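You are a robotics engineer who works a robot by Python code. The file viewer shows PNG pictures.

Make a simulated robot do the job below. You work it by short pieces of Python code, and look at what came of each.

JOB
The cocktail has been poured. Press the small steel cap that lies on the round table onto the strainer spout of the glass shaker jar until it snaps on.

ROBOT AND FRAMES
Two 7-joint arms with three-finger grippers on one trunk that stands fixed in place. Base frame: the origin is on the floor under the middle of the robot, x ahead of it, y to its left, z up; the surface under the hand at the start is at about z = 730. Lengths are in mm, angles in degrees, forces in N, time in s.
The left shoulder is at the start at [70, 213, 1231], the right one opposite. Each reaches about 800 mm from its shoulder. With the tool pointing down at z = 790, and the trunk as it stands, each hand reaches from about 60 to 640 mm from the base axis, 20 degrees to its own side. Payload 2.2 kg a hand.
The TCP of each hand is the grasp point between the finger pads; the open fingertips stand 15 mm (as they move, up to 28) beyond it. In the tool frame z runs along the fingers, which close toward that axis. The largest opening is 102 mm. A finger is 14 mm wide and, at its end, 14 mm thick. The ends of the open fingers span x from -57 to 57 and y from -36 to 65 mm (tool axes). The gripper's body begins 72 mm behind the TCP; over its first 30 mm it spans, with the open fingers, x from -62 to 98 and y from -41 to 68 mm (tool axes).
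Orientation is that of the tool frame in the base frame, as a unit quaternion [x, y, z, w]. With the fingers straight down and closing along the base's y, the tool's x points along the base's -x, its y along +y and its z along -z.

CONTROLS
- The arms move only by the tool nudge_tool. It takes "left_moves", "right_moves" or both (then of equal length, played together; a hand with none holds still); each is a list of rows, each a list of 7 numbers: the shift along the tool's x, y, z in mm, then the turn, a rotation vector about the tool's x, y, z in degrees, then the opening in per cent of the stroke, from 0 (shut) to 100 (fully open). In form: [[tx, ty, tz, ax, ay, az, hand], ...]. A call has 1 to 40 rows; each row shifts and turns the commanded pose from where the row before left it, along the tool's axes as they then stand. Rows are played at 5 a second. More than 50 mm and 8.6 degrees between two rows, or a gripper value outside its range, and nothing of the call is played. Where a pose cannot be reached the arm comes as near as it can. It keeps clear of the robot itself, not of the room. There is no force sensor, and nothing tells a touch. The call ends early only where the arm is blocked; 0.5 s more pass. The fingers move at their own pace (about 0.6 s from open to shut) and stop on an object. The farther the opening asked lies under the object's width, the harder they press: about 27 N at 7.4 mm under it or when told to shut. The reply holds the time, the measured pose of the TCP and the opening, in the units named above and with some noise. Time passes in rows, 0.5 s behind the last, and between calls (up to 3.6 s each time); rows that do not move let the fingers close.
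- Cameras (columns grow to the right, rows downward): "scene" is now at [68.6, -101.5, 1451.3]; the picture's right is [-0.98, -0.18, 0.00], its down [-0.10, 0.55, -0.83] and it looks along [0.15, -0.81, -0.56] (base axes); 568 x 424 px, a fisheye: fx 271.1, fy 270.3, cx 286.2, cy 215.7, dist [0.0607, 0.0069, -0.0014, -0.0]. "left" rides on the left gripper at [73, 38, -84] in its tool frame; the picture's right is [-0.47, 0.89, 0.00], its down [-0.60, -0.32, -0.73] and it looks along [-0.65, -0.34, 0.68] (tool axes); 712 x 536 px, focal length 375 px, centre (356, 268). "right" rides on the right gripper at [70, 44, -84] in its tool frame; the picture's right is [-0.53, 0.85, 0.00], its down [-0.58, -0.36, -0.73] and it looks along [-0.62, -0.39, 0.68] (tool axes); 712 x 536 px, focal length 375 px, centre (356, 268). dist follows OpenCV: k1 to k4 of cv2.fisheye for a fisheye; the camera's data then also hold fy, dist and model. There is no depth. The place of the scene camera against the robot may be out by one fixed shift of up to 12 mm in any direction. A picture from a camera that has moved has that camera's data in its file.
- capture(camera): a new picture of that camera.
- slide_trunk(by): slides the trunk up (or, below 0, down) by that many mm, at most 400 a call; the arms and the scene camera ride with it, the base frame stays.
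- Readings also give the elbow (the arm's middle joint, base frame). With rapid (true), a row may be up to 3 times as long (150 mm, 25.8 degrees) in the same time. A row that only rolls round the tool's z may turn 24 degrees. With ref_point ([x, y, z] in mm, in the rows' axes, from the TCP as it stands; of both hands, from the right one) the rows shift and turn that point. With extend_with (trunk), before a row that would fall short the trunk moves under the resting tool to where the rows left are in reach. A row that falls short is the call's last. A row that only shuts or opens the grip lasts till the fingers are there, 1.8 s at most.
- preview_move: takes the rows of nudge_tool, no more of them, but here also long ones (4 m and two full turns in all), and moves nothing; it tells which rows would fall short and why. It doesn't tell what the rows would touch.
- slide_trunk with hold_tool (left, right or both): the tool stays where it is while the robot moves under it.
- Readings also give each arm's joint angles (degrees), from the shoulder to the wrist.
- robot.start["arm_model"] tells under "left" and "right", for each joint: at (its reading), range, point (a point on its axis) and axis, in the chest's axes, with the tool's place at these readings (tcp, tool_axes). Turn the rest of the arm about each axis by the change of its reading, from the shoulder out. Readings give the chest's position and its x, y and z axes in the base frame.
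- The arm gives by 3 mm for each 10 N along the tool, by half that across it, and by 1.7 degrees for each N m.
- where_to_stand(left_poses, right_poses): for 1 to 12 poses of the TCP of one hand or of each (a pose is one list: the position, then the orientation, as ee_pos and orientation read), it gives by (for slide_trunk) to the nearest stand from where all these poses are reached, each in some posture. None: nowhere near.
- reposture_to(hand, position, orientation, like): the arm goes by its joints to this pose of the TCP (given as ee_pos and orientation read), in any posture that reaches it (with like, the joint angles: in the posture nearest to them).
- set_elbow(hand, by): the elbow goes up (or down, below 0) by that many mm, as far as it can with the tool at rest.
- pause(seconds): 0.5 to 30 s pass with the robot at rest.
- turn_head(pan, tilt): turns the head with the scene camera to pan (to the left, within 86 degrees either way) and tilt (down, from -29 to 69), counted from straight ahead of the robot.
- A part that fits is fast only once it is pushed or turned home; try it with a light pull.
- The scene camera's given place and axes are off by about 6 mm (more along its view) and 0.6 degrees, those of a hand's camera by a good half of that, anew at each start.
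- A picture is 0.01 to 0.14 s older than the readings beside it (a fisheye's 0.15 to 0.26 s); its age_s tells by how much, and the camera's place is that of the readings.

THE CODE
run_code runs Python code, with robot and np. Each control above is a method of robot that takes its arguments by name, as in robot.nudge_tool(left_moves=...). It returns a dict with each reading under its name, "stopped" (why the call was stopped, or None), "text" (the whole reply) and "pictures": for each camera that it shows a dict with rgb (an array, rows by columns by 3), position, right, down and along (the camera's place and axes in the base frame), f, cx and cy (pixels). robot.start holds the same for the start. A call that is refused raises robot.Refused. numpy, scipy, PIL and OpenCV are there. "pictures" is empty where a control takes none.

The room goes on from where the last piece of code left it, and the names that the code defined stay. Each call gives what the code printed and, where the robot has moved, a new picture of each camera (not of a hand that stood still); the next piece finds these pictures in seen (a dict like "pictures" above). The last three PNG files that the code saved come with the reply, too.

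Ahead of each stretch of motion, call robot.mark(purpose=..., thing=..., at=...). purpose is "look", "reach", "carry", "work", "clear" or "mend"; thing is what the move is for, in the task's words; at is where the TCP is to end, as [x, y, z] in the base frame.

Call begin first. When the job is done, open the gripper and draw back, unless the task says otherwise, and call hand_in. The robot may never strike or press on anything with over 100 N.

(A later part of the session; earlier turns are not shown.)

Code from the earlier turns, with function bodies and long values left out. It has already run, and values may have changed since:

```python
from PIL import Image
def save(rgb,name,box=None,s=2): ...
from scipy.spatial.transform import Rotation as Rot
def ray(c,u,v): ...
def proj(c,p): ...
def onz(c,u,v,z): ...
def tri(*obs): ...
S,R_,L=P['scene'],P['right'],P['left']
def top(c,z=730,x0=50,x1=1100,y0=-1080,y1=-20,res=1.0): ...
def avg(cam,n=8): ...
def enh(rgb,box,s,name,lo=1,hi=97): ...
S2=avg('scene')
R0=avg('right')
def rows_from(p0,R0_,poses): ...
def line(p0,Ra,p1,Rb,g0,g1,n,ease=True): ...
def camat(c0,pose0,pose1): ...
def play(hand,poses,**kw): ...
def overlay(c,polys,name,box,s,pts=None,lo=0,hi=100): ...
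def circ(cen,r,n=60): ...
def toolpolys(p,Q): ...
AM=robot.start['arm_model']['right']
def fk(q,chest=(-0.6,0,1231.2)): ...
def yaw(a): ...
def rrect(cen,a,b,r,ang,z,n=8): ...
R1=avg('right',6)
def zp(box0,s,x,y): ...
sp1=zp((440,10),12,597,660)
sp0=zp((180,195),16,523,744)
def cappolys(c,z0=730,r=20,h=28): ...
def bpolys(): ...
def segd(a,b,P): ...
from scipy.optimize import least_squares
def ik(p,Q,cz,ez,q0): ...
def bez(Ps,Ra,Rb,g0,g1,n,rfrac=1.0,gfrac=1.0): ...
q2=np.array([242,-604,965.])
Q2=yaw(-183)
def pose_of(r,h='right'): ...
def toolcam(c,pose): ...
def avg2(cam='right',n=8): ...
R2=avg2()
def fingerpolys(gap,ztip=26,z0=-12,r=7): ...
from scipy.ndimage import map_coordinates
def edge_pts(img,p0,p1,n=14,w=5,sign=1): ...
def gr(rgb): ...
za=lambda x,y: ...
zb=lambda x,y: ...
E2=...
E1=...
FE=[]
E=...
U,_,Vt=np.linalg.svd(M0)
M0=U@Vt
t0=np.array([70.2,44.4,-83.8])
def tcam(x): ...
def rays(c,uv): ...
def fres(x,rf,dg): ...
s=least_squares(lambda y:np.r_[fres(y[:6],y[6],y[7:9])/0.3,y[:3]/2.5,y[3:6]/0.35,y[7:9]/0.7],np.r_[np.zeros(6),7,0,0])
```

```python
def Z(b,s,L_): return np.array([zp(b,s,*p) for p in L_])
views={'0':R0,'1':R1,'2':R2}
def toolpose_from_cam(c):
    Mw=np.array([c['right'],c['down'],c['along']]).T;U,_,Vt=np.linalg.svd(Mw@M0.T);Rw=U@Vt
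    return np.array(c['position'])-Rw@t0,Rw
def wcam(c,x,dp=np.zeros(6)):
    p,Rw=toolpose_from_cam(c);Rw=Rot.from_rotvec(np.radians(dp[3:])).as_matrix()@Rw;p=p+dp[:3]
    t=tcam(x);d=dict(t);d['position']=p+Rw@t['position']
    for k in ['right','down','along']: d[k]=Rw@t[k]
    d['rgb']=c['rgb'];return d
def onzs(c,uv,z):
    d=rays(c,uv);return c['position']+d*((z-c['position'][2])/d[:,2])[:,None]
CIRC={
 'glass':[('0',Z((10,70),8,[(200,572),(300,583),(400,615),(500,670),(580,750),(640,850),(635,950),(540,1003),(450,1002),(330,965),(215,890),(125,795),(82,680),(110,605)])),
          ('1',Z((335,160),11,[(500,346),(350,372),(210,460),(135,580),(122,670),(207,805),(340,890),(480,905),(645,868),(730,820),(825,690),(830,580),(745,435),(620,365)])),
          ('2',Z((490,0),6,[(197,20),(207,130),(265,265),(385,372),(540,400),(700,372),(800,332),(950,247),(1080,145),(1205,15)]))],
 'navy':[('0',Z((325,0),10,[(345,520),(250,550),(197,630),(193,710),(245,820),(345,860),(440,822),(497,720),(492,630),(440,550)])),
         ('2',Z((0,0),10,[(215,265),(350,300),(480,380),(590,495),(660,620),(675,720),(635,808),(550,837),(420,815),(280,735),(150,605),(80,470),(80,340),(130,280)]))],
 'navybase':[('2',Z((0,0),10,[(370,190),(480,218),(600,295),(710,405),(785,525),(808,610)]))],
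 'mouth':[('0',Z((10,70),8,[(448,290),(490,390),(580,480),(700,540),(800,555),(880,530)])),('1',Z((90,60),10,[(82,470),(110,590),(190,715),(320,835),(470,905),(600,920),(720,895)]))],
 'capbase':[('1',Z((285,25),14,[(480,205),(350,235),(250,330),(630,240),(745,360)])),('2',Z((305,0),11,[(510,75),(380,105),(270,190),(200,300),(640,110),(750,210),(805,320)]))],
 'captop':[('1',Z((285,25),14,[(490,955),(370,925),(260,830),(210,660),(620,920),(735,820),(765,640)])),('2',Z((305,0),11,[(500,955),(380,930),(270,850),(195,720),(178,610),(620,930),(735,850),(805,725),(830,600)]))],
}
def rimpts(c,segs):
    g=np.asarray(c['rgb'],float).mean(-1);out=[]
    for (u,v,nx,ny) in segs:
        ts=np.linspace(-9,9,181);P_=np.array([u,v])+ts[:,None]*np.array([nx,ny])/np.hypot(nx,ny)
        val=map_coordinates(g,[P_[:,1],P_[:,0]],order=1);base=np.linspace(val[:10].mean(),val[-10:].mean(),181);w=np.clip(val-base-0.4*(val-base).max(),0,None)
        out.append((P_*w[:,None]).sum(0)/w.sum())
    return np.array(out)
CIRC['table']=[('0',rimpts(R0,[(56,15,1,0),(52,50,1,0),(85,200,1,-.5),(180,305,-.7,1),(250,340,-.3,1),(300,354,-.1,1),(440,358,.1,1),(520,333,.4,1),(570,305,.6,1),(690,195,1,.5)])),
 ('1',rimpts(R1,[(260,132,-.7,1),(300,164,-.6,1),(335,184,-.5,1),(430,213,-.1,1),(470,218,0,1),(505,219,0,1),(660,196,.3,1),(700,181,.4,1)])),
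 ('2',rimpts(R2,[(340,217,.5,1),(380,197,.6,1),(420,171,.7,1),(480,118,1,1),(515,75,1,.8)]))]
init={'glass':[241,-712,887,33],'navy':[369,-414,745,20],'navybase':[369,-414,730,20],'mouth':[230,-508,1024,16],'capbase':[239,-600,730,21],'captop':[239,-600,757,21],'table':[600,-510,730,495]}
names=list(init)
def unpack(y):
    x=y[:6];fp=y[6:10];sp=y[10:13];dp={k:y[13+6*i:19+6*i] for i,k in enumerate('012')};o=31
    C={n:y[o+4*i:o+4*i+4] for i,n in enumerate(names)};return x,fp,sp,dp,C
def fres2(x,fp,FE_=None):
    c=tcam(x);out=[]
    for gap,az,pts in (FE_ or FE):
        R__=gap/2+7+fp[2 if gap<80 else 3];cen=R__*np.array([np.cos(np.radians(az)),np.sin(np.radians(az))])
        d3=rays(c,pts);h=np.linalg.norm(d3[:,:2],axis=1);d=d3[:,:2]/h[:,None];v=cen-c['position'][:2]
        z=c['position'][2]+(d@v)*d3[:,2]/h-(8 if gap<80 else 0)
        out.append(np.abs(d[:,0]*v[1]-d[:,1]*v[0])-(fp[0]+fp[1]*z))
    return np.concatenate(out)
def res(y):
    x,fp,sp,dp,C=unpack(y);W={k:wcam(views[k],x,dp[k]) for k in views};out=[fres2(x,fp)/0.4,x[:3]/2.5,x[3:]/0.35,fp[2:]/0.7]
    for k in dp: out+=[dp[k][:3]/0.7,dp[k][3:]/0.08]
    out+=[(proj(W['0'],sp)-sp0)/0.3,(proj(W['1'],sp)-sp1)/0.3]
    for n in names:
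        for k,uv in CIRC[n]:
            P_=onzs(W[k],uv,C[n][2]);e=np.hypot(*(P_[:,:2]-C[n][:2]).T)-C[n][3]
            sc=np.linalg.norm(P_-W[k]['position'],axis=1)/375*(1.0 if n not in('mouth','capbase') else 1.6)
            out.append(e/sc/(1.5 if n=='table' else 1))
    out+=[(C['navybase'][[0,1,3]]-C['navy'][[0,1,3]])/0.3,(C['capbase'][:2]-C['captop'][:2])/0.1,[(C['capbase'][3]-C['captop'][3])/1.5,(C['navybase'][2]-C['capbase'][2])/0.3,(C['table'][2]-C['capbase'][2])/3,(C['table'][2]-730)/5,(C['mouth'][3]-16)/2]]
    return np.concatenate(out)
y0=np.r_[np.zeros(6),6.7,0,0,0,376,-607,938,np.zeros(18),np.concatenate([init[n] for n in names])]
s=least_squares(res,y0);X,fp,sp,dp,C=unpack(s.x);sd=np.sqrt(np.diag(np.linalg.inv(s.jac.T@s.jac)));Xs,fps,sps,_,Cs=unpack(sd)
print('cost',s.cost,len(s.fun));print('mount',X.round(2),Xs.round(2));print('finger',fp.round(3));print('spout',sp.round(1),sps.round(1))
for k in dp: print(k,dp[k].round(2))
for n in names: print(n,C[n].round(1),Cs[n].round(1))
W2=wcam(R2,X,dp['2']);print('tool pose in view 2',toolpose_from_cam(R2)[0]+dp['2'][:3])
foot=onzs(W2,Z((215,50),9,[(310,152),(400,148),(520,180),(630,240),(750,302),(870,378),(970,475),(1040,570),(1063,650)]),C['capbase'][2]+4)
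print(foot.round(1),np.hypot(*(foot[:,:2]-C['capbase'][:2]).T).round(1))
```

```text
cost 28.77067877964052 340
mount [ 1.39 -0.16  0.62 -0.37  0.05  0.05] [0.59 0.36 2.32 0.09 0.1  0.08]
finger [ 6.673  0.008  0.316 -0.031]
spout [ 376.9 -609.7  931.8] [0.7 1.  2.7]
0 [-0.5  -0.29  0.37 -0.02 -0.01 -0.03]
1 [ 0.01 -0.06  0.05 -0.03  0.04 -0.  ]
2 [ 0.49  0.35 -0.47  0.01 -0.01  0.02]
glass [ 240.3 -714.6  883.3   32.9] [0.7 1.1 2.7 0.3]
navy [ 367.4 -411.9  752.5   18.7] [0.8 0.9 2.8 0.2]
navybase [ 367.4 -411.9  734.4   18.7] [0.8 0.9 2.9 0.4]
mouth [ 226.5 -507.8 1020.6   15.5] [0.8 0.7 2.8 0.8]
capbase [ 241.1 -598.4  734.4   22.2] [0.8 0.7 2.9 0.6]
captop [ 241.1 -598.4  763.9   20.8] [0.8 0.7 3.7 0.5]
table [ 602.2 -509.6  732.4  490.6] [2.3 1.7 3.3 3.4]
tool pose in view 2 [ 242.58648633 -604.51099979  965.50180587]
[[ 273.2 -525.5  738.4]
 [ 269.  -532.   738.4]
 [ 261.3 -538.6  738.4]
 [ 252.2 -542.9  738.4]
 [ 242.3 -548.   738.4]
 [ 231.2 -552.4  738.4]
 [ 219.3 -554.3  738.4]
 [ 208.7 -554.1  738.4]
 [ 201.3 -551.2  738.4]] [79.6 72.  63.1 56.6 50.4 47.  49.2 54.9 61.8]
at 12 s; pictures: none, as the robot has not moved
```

```python
W0=wcam(R0,X,dp['0']);W1=wcam(R1,X,dp['1']);Tc=tcam(X)
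for az,uv,sg in ((330,za(190,420),1),(90,za(1165,383),-1)):
    d=rays(Tc,uv)[0];e=np.array([np.cos(np.radians(az)),np.sin(np.radians(az)),0]);n=np.array([-e[1],e[0],0])*sg
    for off in (7,9):
        t=(off-Tc['position']@n)/(d@n);P_=Tc['position']+t*d;print(az,off,'knuckle r',round(P_@e,1),'z',round(P_[2],1),'disc dia',round(67/375*t*(d@Tc['along']),1))
sh=np.array([377,-609.7])
shp=[circ([*sh,733],46),circ([*sh,850],46),circ([*sh,897],34),circ([*sh,932],17.5),circ([*sh,912],19)]
bo=[rrect(np.array([227,-508.]),44,44,28,27,z) for z in (740,905)]
a=overlay(W0,shp,None,(170,100,310,270),6);b=overlay(W1,shp,None,(380,0,560,170),6)
Image.fromarray(np.hstack([a,b])).save('a.png')
overlay(W2,bo+[circ([241.1,-598.4,734.4],22),circ([241.1,-598.4,764],21)],'b.png',(110,0,420,380),3.5)
overlay(W1,bo,'c.png',(80,0,360,160),5)
neck=np.vstack([circ([227,-508,z],19,24) for z in np.arange(930,1023,5)]+[rrect(np.array([227,-508.]),45,45,28,27,z) for z in np.arange(740,915,10)])
Sh=np.array([70,-213.3,1230]);Lu=np.linalg.norm(np.array(AM['point'][3])-AM['point'][1]);Lf=np.linalg.norm(np.array(AM['point'][3])-AM['point'][5])
for wz in (1100,1040,980):
    Wp=np.array([242,-602,wz]);D=np.linalg.norm(Wp-Sh);u=(Wp-Sh)/D;a_=(Lu**2-Lf**2+D*D)/(2*D);h=np.sqrt(Lu**2-a_**2)
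    up=np.array([0,0,1.])-u[2]*u;up/=np.linalg.norm(up);out=np.cross(u,up)
    print(wz,[(k,(E:=Sh+a_*u+h*(np.cos(np.radians(k))*up+np.sin(np.radians(k))*out)).round().tolist(),round(segd(E,Wp,neck))) for k in (0,20,40,60,80,110)])
```

```text
330 7 knuckle r 43.9 z -26.5 disc dia 14.4
330 9 knuckle r 43.8 z -28.2 disc dia 14.0
90 7 knuckle r 44.1 z -26.1 disc dia 14.1
90 9 knuckle r 44.1 z -27.9 disc dia 13.7
1100 [(0, [184.0, -471.0, 1341.0], 110), (20, [124.0, -494.0, 1330.0], 110), (40, [68.0, -508.0, 1298.0], 110), (60, [24.0, -512.0, 1251.0], 110), (80, [-4.0, -505.0, 1192.0], 110), (110, [-8.0, -475.0, 1099.0], 99)]
1040 [(0, [190.0, -485.0, 1289.0], 77), (20, [134.0, -505.0, 1279.0], 78), (40, [81.0, -515.0, 1252.0], 77), (60, [37.0, -514.0, 1209.0], 76), (80, [9.0, -501.0, 1157.0], 72), (110, [1.0, -464.0, 1074.0], 62)]
980 [(0, [193.0, -490.0, 1232.0], 53), (20, [142.0, -507.0, 1224.0], 56), (40, [94.0, -514.0, 1201.0], 58), (60, [54.0, -509.0, 1165.0], 59), (80, [27.0, -493.0, 1121.0], 58), (110, [17.0, -453.0, 1052.0], 51)]
at 12 s; pictures: a.png, b.png, c.png
```

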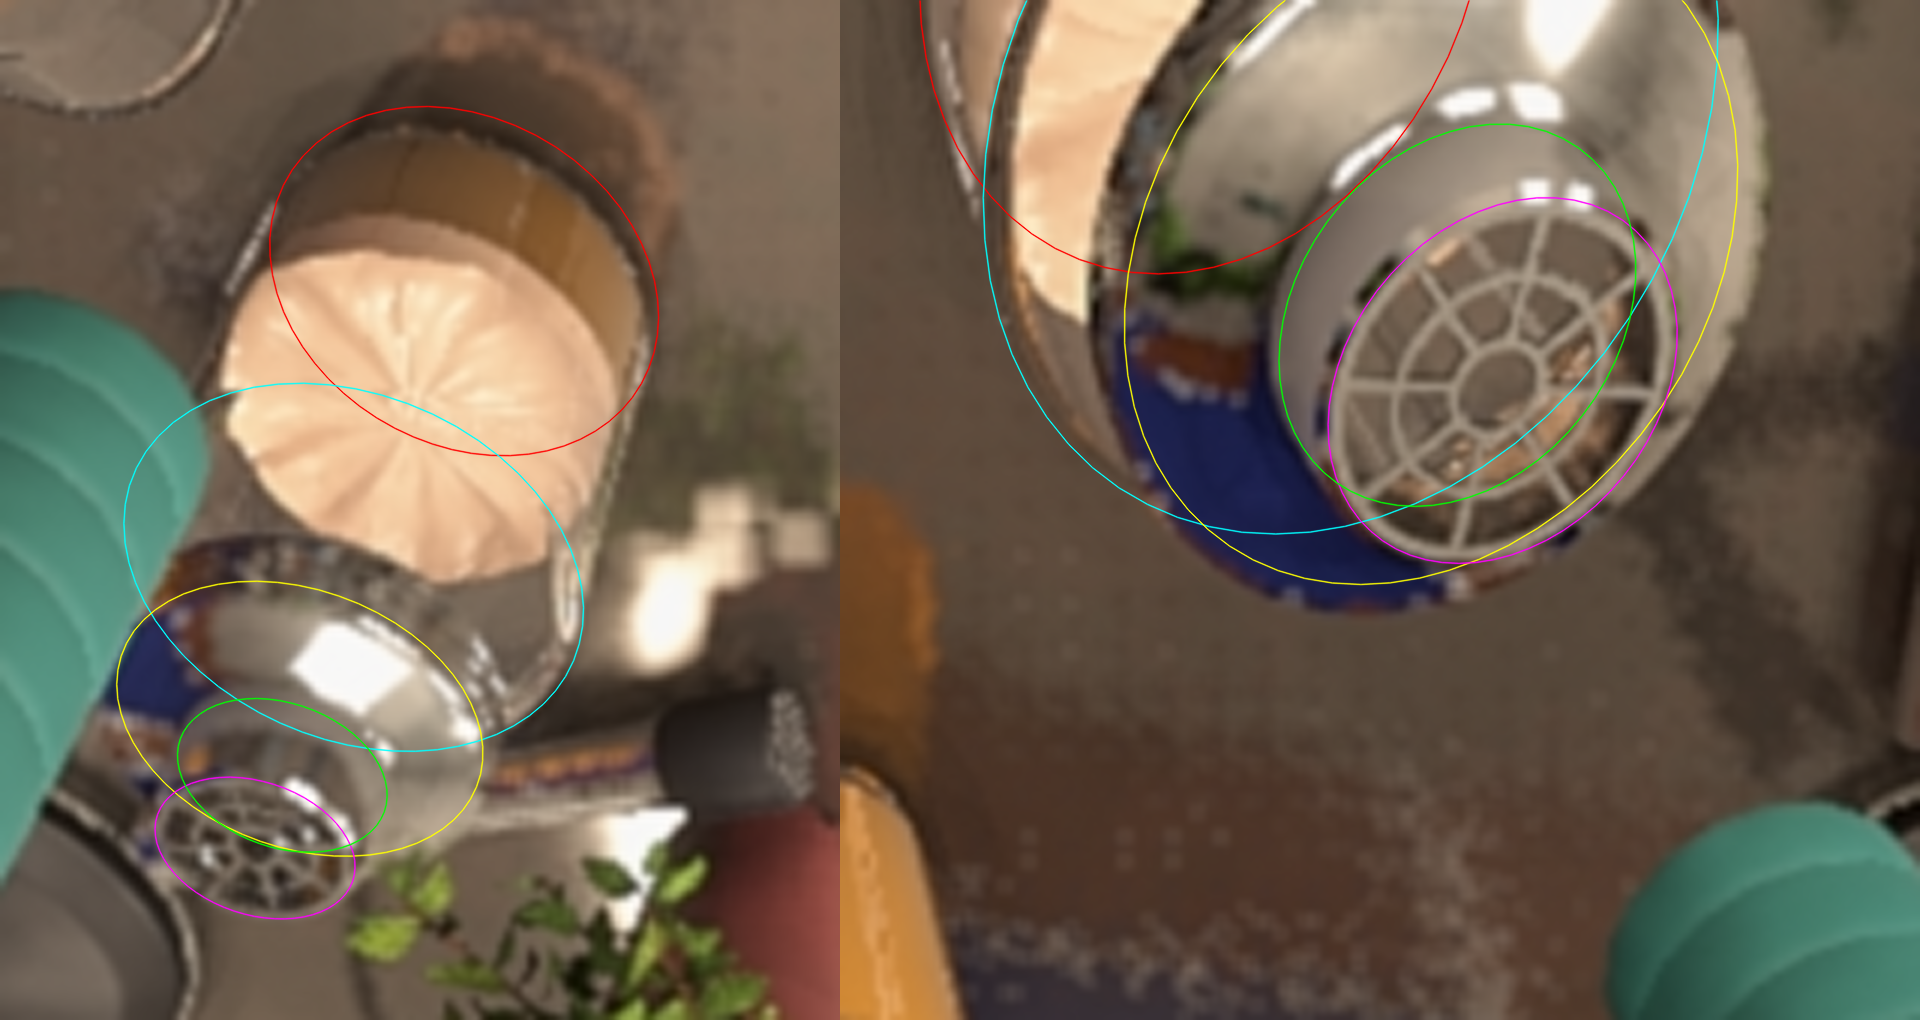

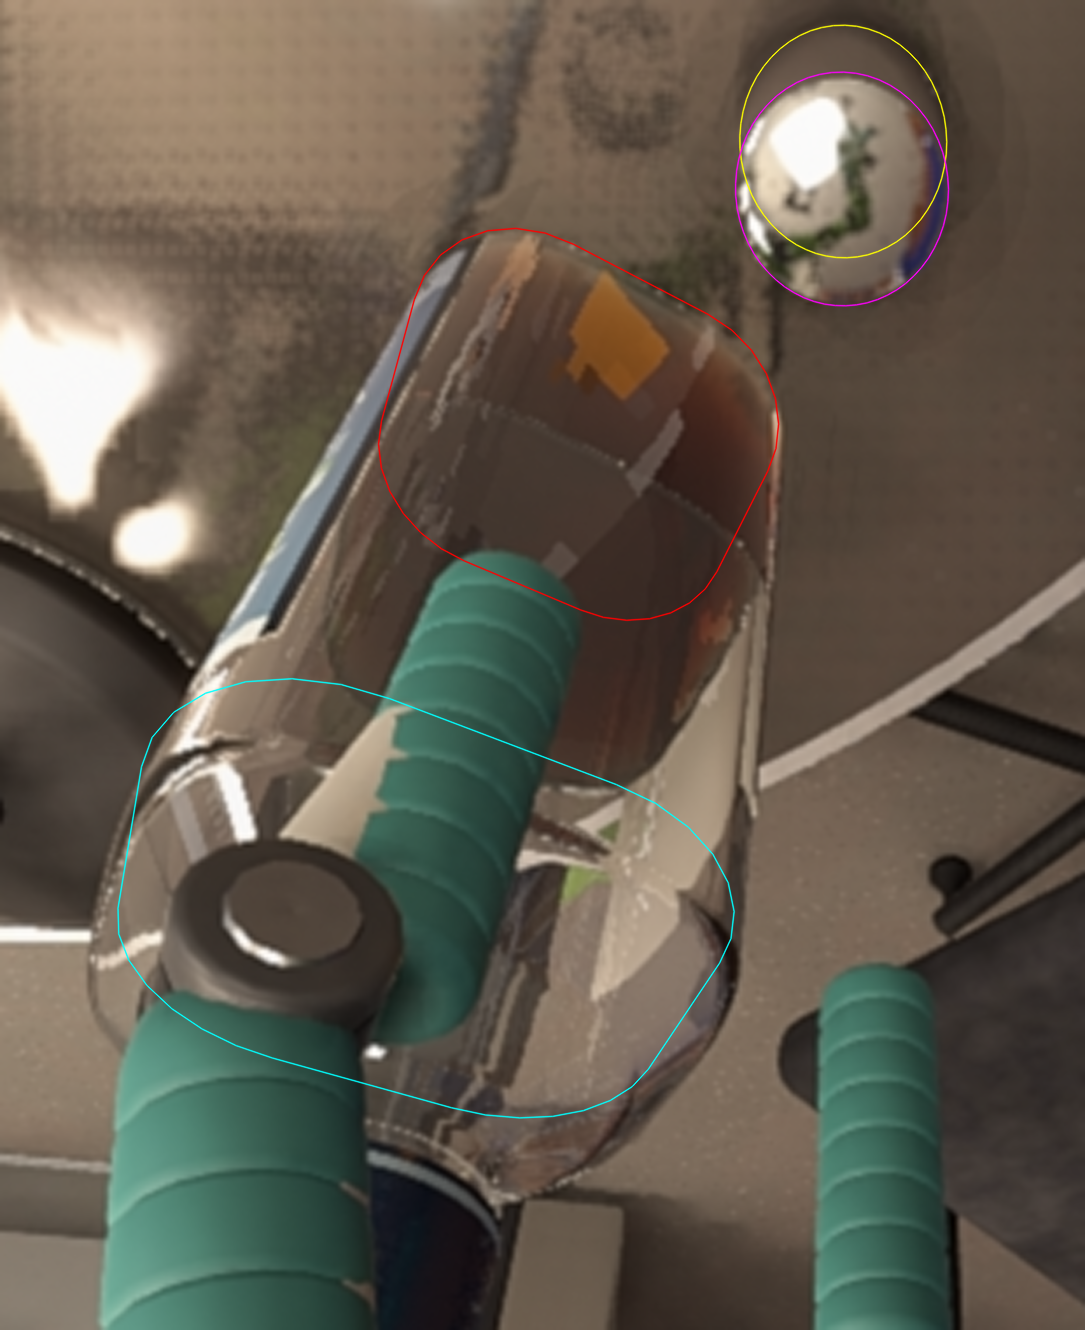

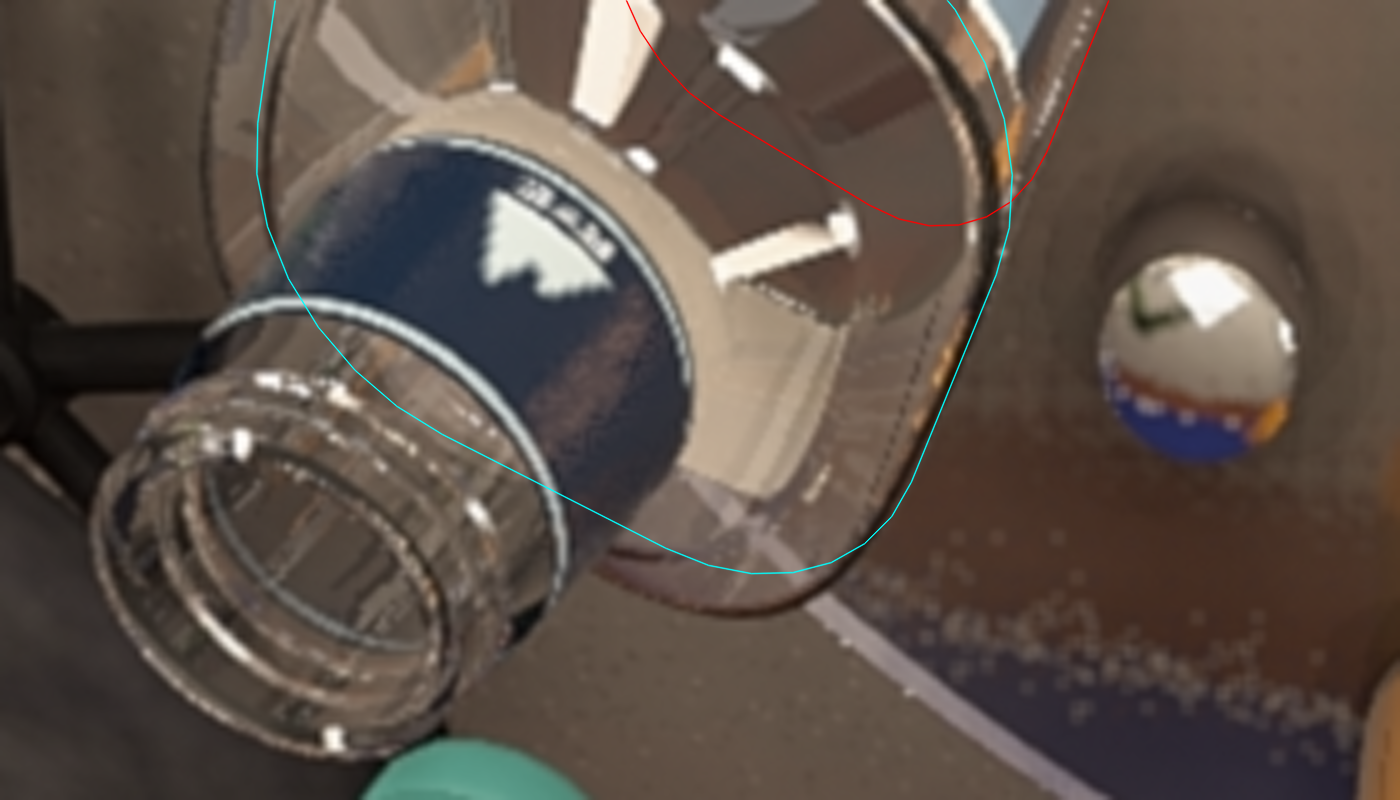

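```python
qg=np.array([241.6,-601.5,768.]);Qg=yaw(-185)
seg=bez([q2,[243,-608,900],[243,-605,830],qg],Q2,Qg,60,55,16,rfrac=0.3,gfrac=0.2)
for P_,_,g in seg: print(P_.round(1),end=' ')
pv=robot.preview_move(right_moves=rows_from(q2,Q2,seg));print(pv['text'])
if 'every row' in pv['text']:
    robot.mark(purpose="reach",thing="small steel cap",at=qg.tolist())
    r3=play('right',seg)
    R3=avg2(n=5);W3=wcam(R3,X);print(toolpose_from_cam(R3)[0])
    overlay(W3,[circ([241.1,-598.4,734.4],22),circ([241.1,-598.4,764],21)]+bo,'a.png',(150,60,570,400),3.3)
```

```text
[ 242.1 -604.4  958. ] [ 242.2 -604.8  949. ] [ 242.4 -605.3  938.3] [ 242.5 -605.6  925.9] [ 242.6 -605.8  912. ] [ 242.7 -605.9  897.1] [ 242.7 -605.8  881.4] [ 242.7 -605.6  865.4] [ 242.7 -605.2  849.4] [ 242.6 -604.7  833.9] [ 242.4 -604.1  819.2] [ 242.3 -603.5  805.7] [ 242.1 -602.9  793.7] [ 241.9 -602.3  783.3] [ 241.7 -601.9  774.7] [ 241.6 -601.5  768. ] every row is in reach
stopped None t 15.1 [242.1, -600.7, 768.5] [0.999, -0.042, 0.0, -0.001] gap 54.3 [33.3, 88.8, -88.4, 76.4, -72.6, 36.8, -16.3] elbow [90.2, -514.0, 1201.8] chest [1.1, -0.6, 1228.9]
cmd [ 241.6 -601.5  768. ] err [0.5 0.8 0.5] [ 0.11 -0.    0.19]
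dict_keys(['stopped', 'text', 'taken', 'pictures'])
[ 241.23419915 -600.30639943  767.68891196]
at 15 s; pictures: scene, right, a.png
```

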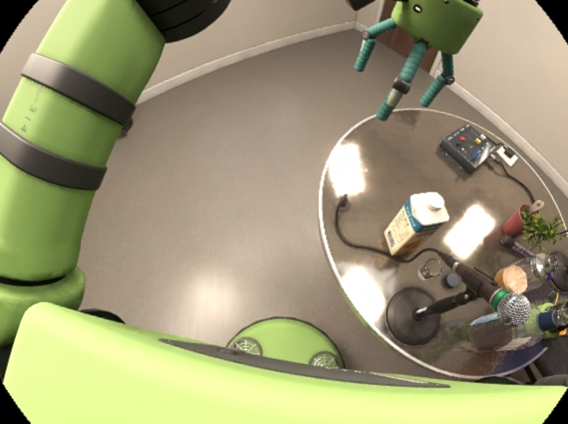

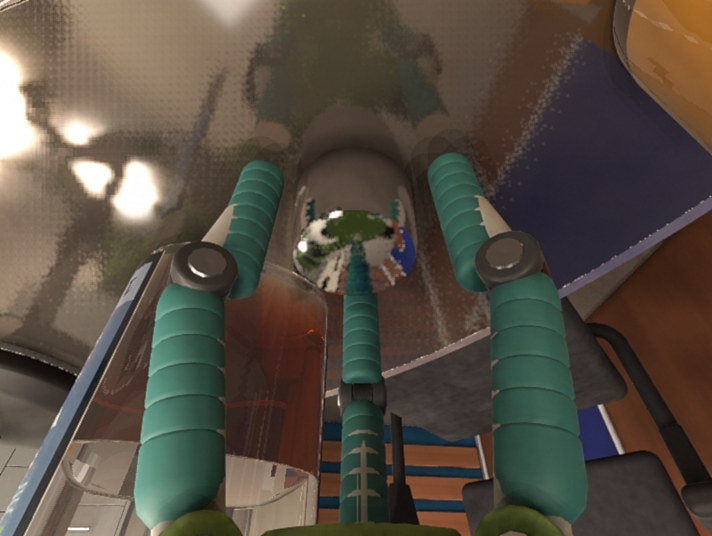

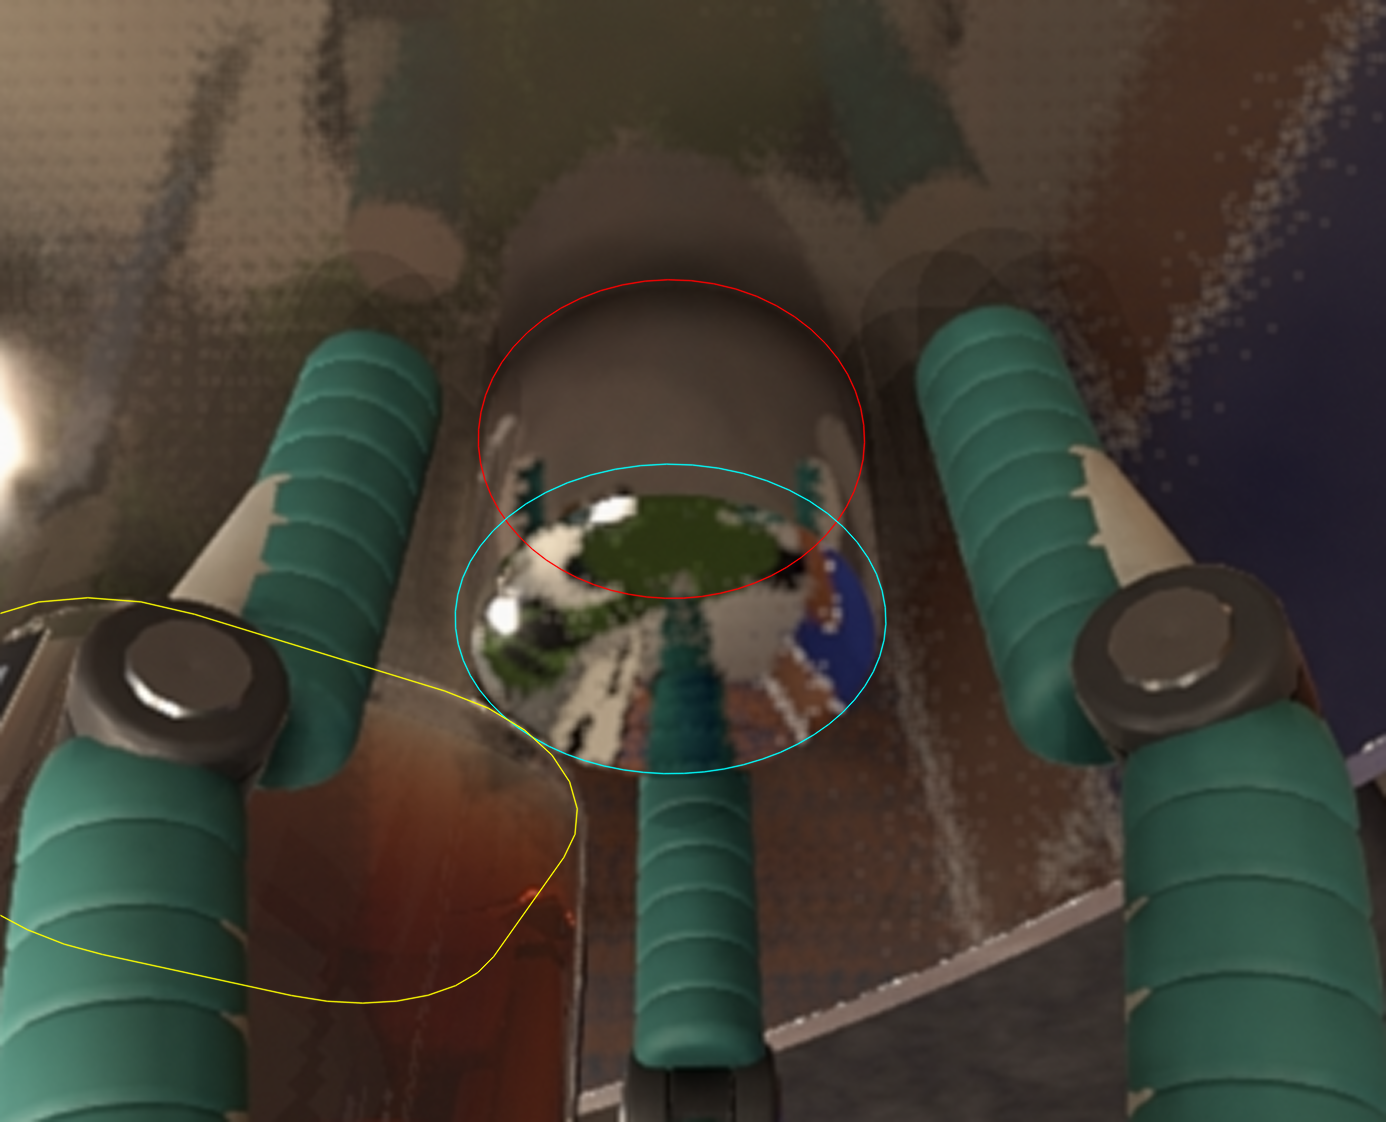

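```python
robot.mark(purpose="reach",thing="small steel cap",at=qg.tolist())
r4=play('right',[(qg,Qg,44),(qg,Qg,25)])
R4=avg2(n=6);W4=wcam(R4,X);print(toolpose_from_cam(R4)[0])
enh(R4['rgb'],(230,110,490,330),5.5,'a.png',lo=0,hi=96)
```

```text
stopped None t 16.1 [241.9, -600.7, 768.5] [0.999, -0.042, 0.0, -0.001] gap 40.4 [33.3, 88.7, -88.4, 76.4, -72.6, 36.8, -16.3] elbow [90.2, -514.0, 1201.8] chest [1.0, -0.5, 1228.9]
cmd [ 241.6 -601.5  768. ] err [0.3 0.8 0.5] [ 0.11 -0.    0.19]
dict_keys(['stopped', 'text', 'taken', 'pictures'])
[ 241.09086582 -600.34217188  767.60155342]
at 16 s; pictures: scene, right, a.png
```

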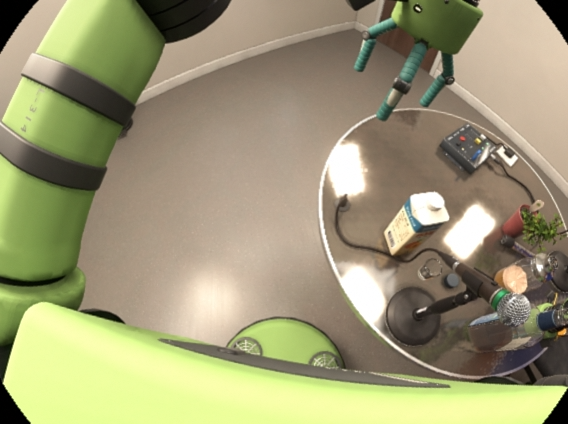

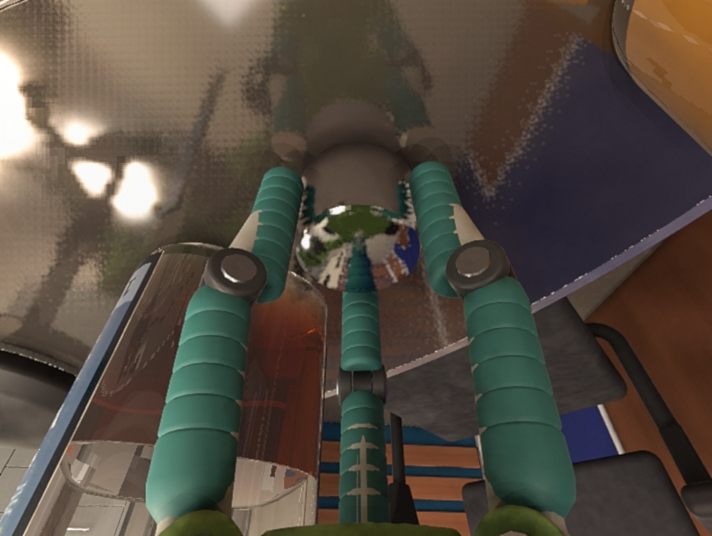

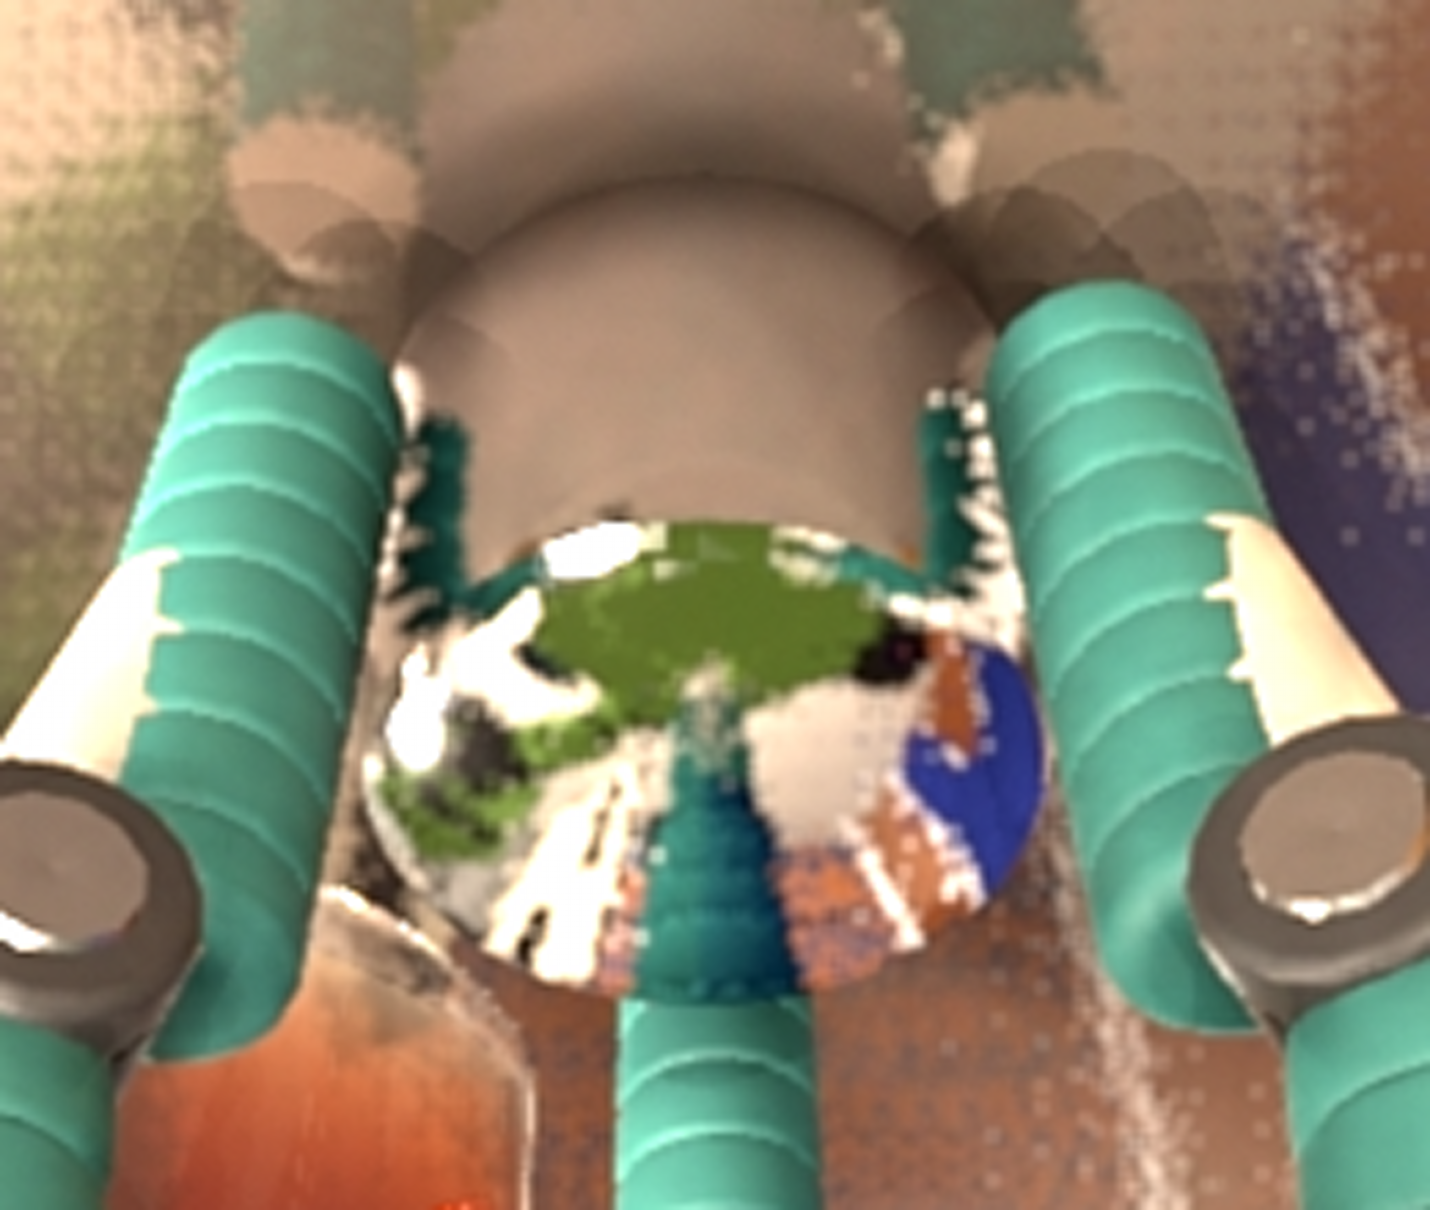

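```python
print('leaf',tri((W0,235.7,255.7),(W1,568.6,42.3)),'mic2',tri((W1,672,462),(W0,8,440)),'mic2b',tri((W1,672,462),(S2,430,93)))
qa=np.array([377,-609.7,1012.])
up=[(np.array([241.6+min(1,i/3)*0.8,-601.5-min(1,i/3)*4,z]),Qg,25) for i,z in enumerate([774,786,804,826,850,875],1)]
arc=[]
Ps=np.array([up[-1][0],[242.4,-606,990],[290,-609.7,1050],qa+[-25,0,10],qa])
from math import comb
for s_ in [0.06,0.13,0.21,0.30,0.40,0.50,0.61,0.72,0.83,0.93,1.0]:
    arc.append((sum(comb(4,k)*s_**k*(1-s_)**(4-k)*Ps[k] for k in range(5)),Qg,25))
seg=up+arc
jar=np.vstack([circ([*sh,z],r_,24) for z,r_ in [(800,46),(830,46),(860,46),(880,38),(900,37),(915,20),(932,19)]])
for P_,_,g in seg:
    tips=np.vstack([circ(P_-[0,0,28],36,16),circ(P_-[0,0,35],22,16)])
    cam=P_+Qg.apply([79,50,-94])
    print(P_.round(),'tips-jar',round(np.linalg.norm(tips[:,None]-jar[None],axis=2).min()),'cam-jar',round(np.linalg.norm(jar-cam,axis=1).min()-24))
pv=robot.preview_move(right_moves=rows_from(qg,Qg,seg));print(pv['text'])
```

```text
leaf (array([ 433.7, -645.3,  887.2]), [0.2, 0.2]) mic2 (array([ 390.9, -904.6, 1086.6]), [4.6, 4.6]) mic2b (array([ 387.5, -925.2, 1078.8]), [10.0, 10.0])
[ 242. -603.  774.] tips-jar 76 cam-jar 10
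[ 242. -604.  786.] tips-jar 68 cam-jar 15
[ 242. -606.  804.] tips-jar 58 cam-jar 19
[ 242. -606.  826.] tips-jar 53 cam-jar 23
[ 242. -606.  850.] tips-jar 54 cam-jar 37
[ 242. -606.  875.] tips-jar 55 cam-jar 47
[ 243. -606.  901.] tips-jar 54 cam-jar 63
[ 247. -606.  929.] tips-jar 57 cam-jar 84
[ 254. -607.  956.] tips-jar 58 cam-jar 106
[ 264. -607.  981.] tips-jar 61 cam-jar 126
[ 279. -608. 1001.] tips-jar 60 cam-jar 144
[ 296. -609. 1015.] tips-jar 61 cam-jar 157
[ 316. -609. 1022.] tips-jar 59 cam-jar 164
[ 336. -609. 1023.] tips-jar 56 cam-jar 167
[ 355. -610. 1020.] tips-jar 53 cam-jar 167
[ 369. -610. 1015.] tips-jar 48 cam-jar 166
[ 377. -610. 1012.] tips-jar 45 cam-jar 165
every row is in reach
at 16 s; pictures: scene
```

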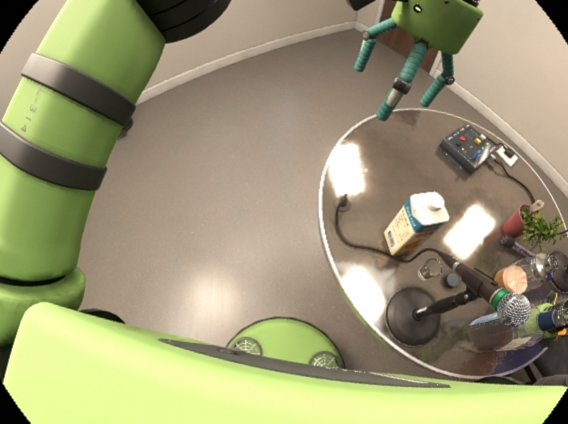

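```python
qa=np.array([356,-604,1012.])
Ps=np.array([up[-1][0],[242.4,-606,985],[285,-606,1040],qa+[-25,0,10],qa])
arc=[(sum(comb(4,k)*s_**k*(1-s_)**(4-k)*Ps[k] for k in range(5)),Qg,25) for s_ in [0.06,0.13,0.21,0.31,0.42,0.54,0.67,0.80,0.92,1.0]]
robot.mark(purpose="carry",thing="small steel cap",at=[377,-610,970])
r5=play('right',up+arc)
R5=avg2(n=8);W5=wcam(R5,X);print(toolpose_from_cam(R5)[0])
enh(R5['rgb'],(250,0,470,310),4.5,'a.png',lo=0,hi=98)
print(proj(W5,sp))
```

```text
stopped None t 19.8 [356.8, -602.8, 1011.7] [0.999, -0.042, 0.0, -0.001] gap 40.4 [45.6, 92.1, -48.5, 79.1, -87.8, 87.5, -7.6] elbow [91.8, -517.1, 1235.4] chest [-0.2, -0.7, 1230.2]
cmd [ 356. -604. 1012.] err [ 0.8  1.2 -0.3] [ 0.11 -0.    0.19]
dict_keys(['stopped', 'text', 'taken', 'pictures'])
[ 356.36392693 -602.79669694 1010.47135284]
[339.79495085  89.85094105]
at 20 s; pictures: scene, right, a.png
```

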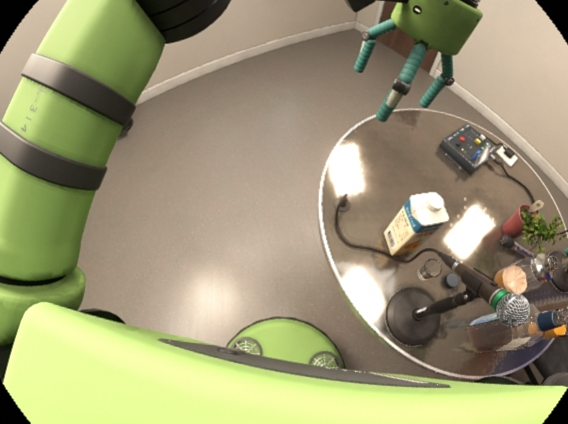

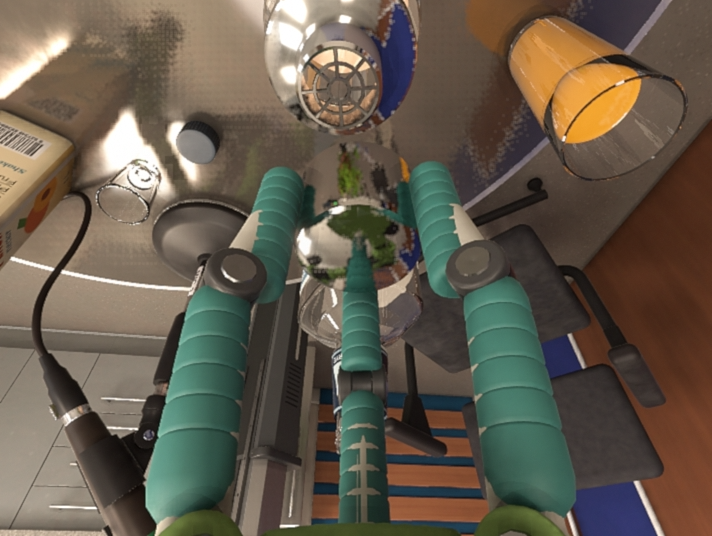

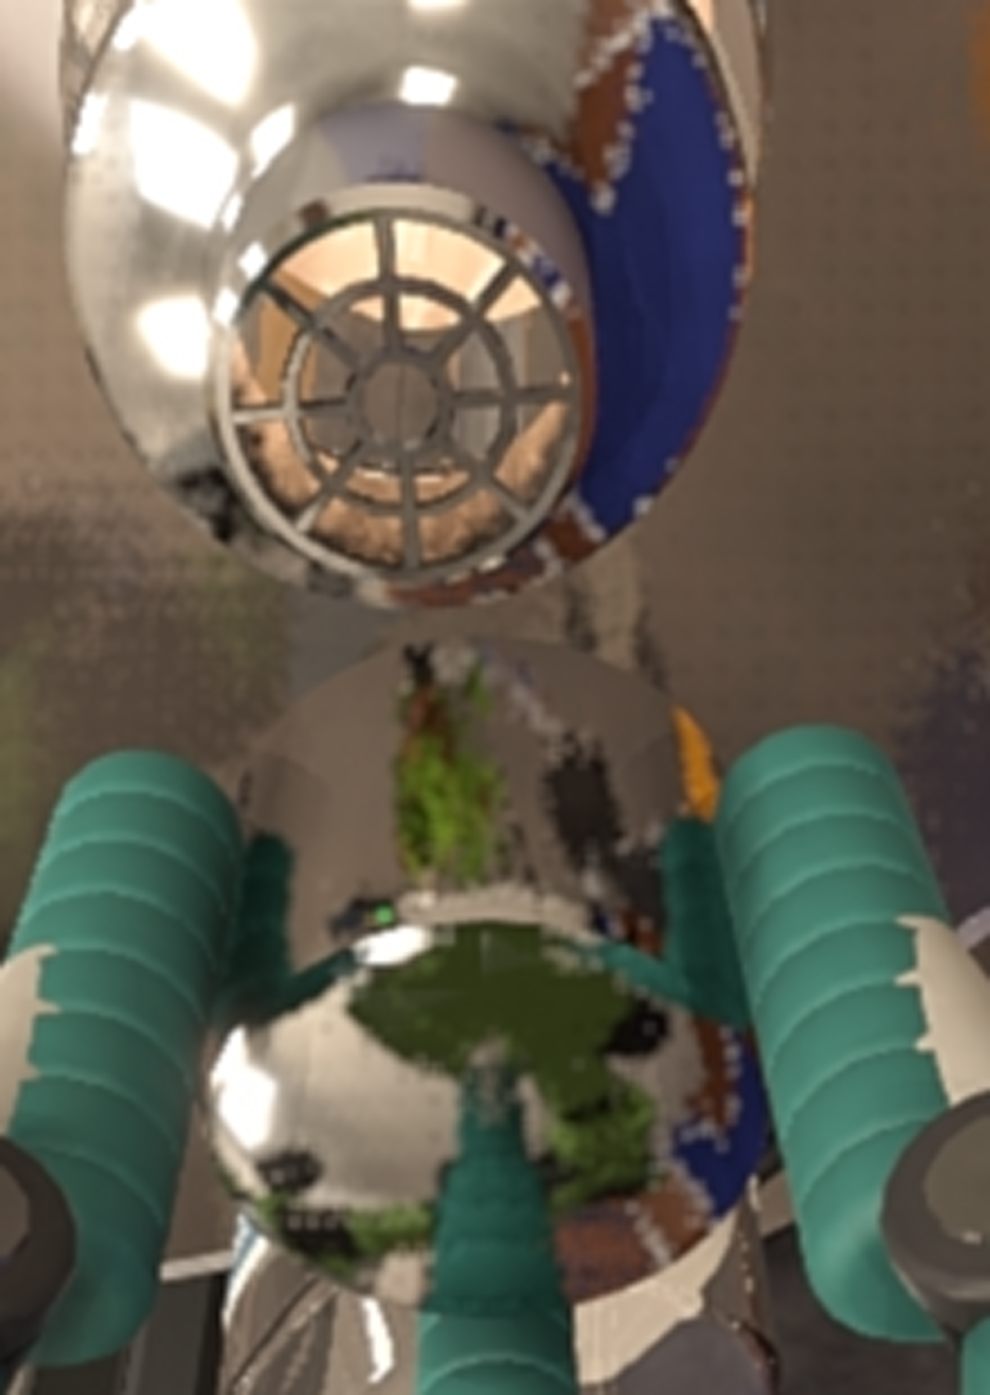

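```python
enh(R5['rgb'],(285,15,400,140),10,'a.png',lo=0,hi=90)
enh(R5['rgb'],(530,45,700,190),7,'b.png',lo=0,hi=85)
a=overlay(Tc|{'rgb':R5['rgb']},[circ([0,0,33.5],21.3)],None,(285,125,430,200),9,lo=0,hi=85)
b=overlay(Tc|{'rgb':R4['rgb']},[],None,(285,125,430,200),9,lo=0,hi=85)
Image.fromarray(np.vstack([a,b])).save('c.png')
```

```text
at 20 s; pictures: a.png, b.png, c.png
```

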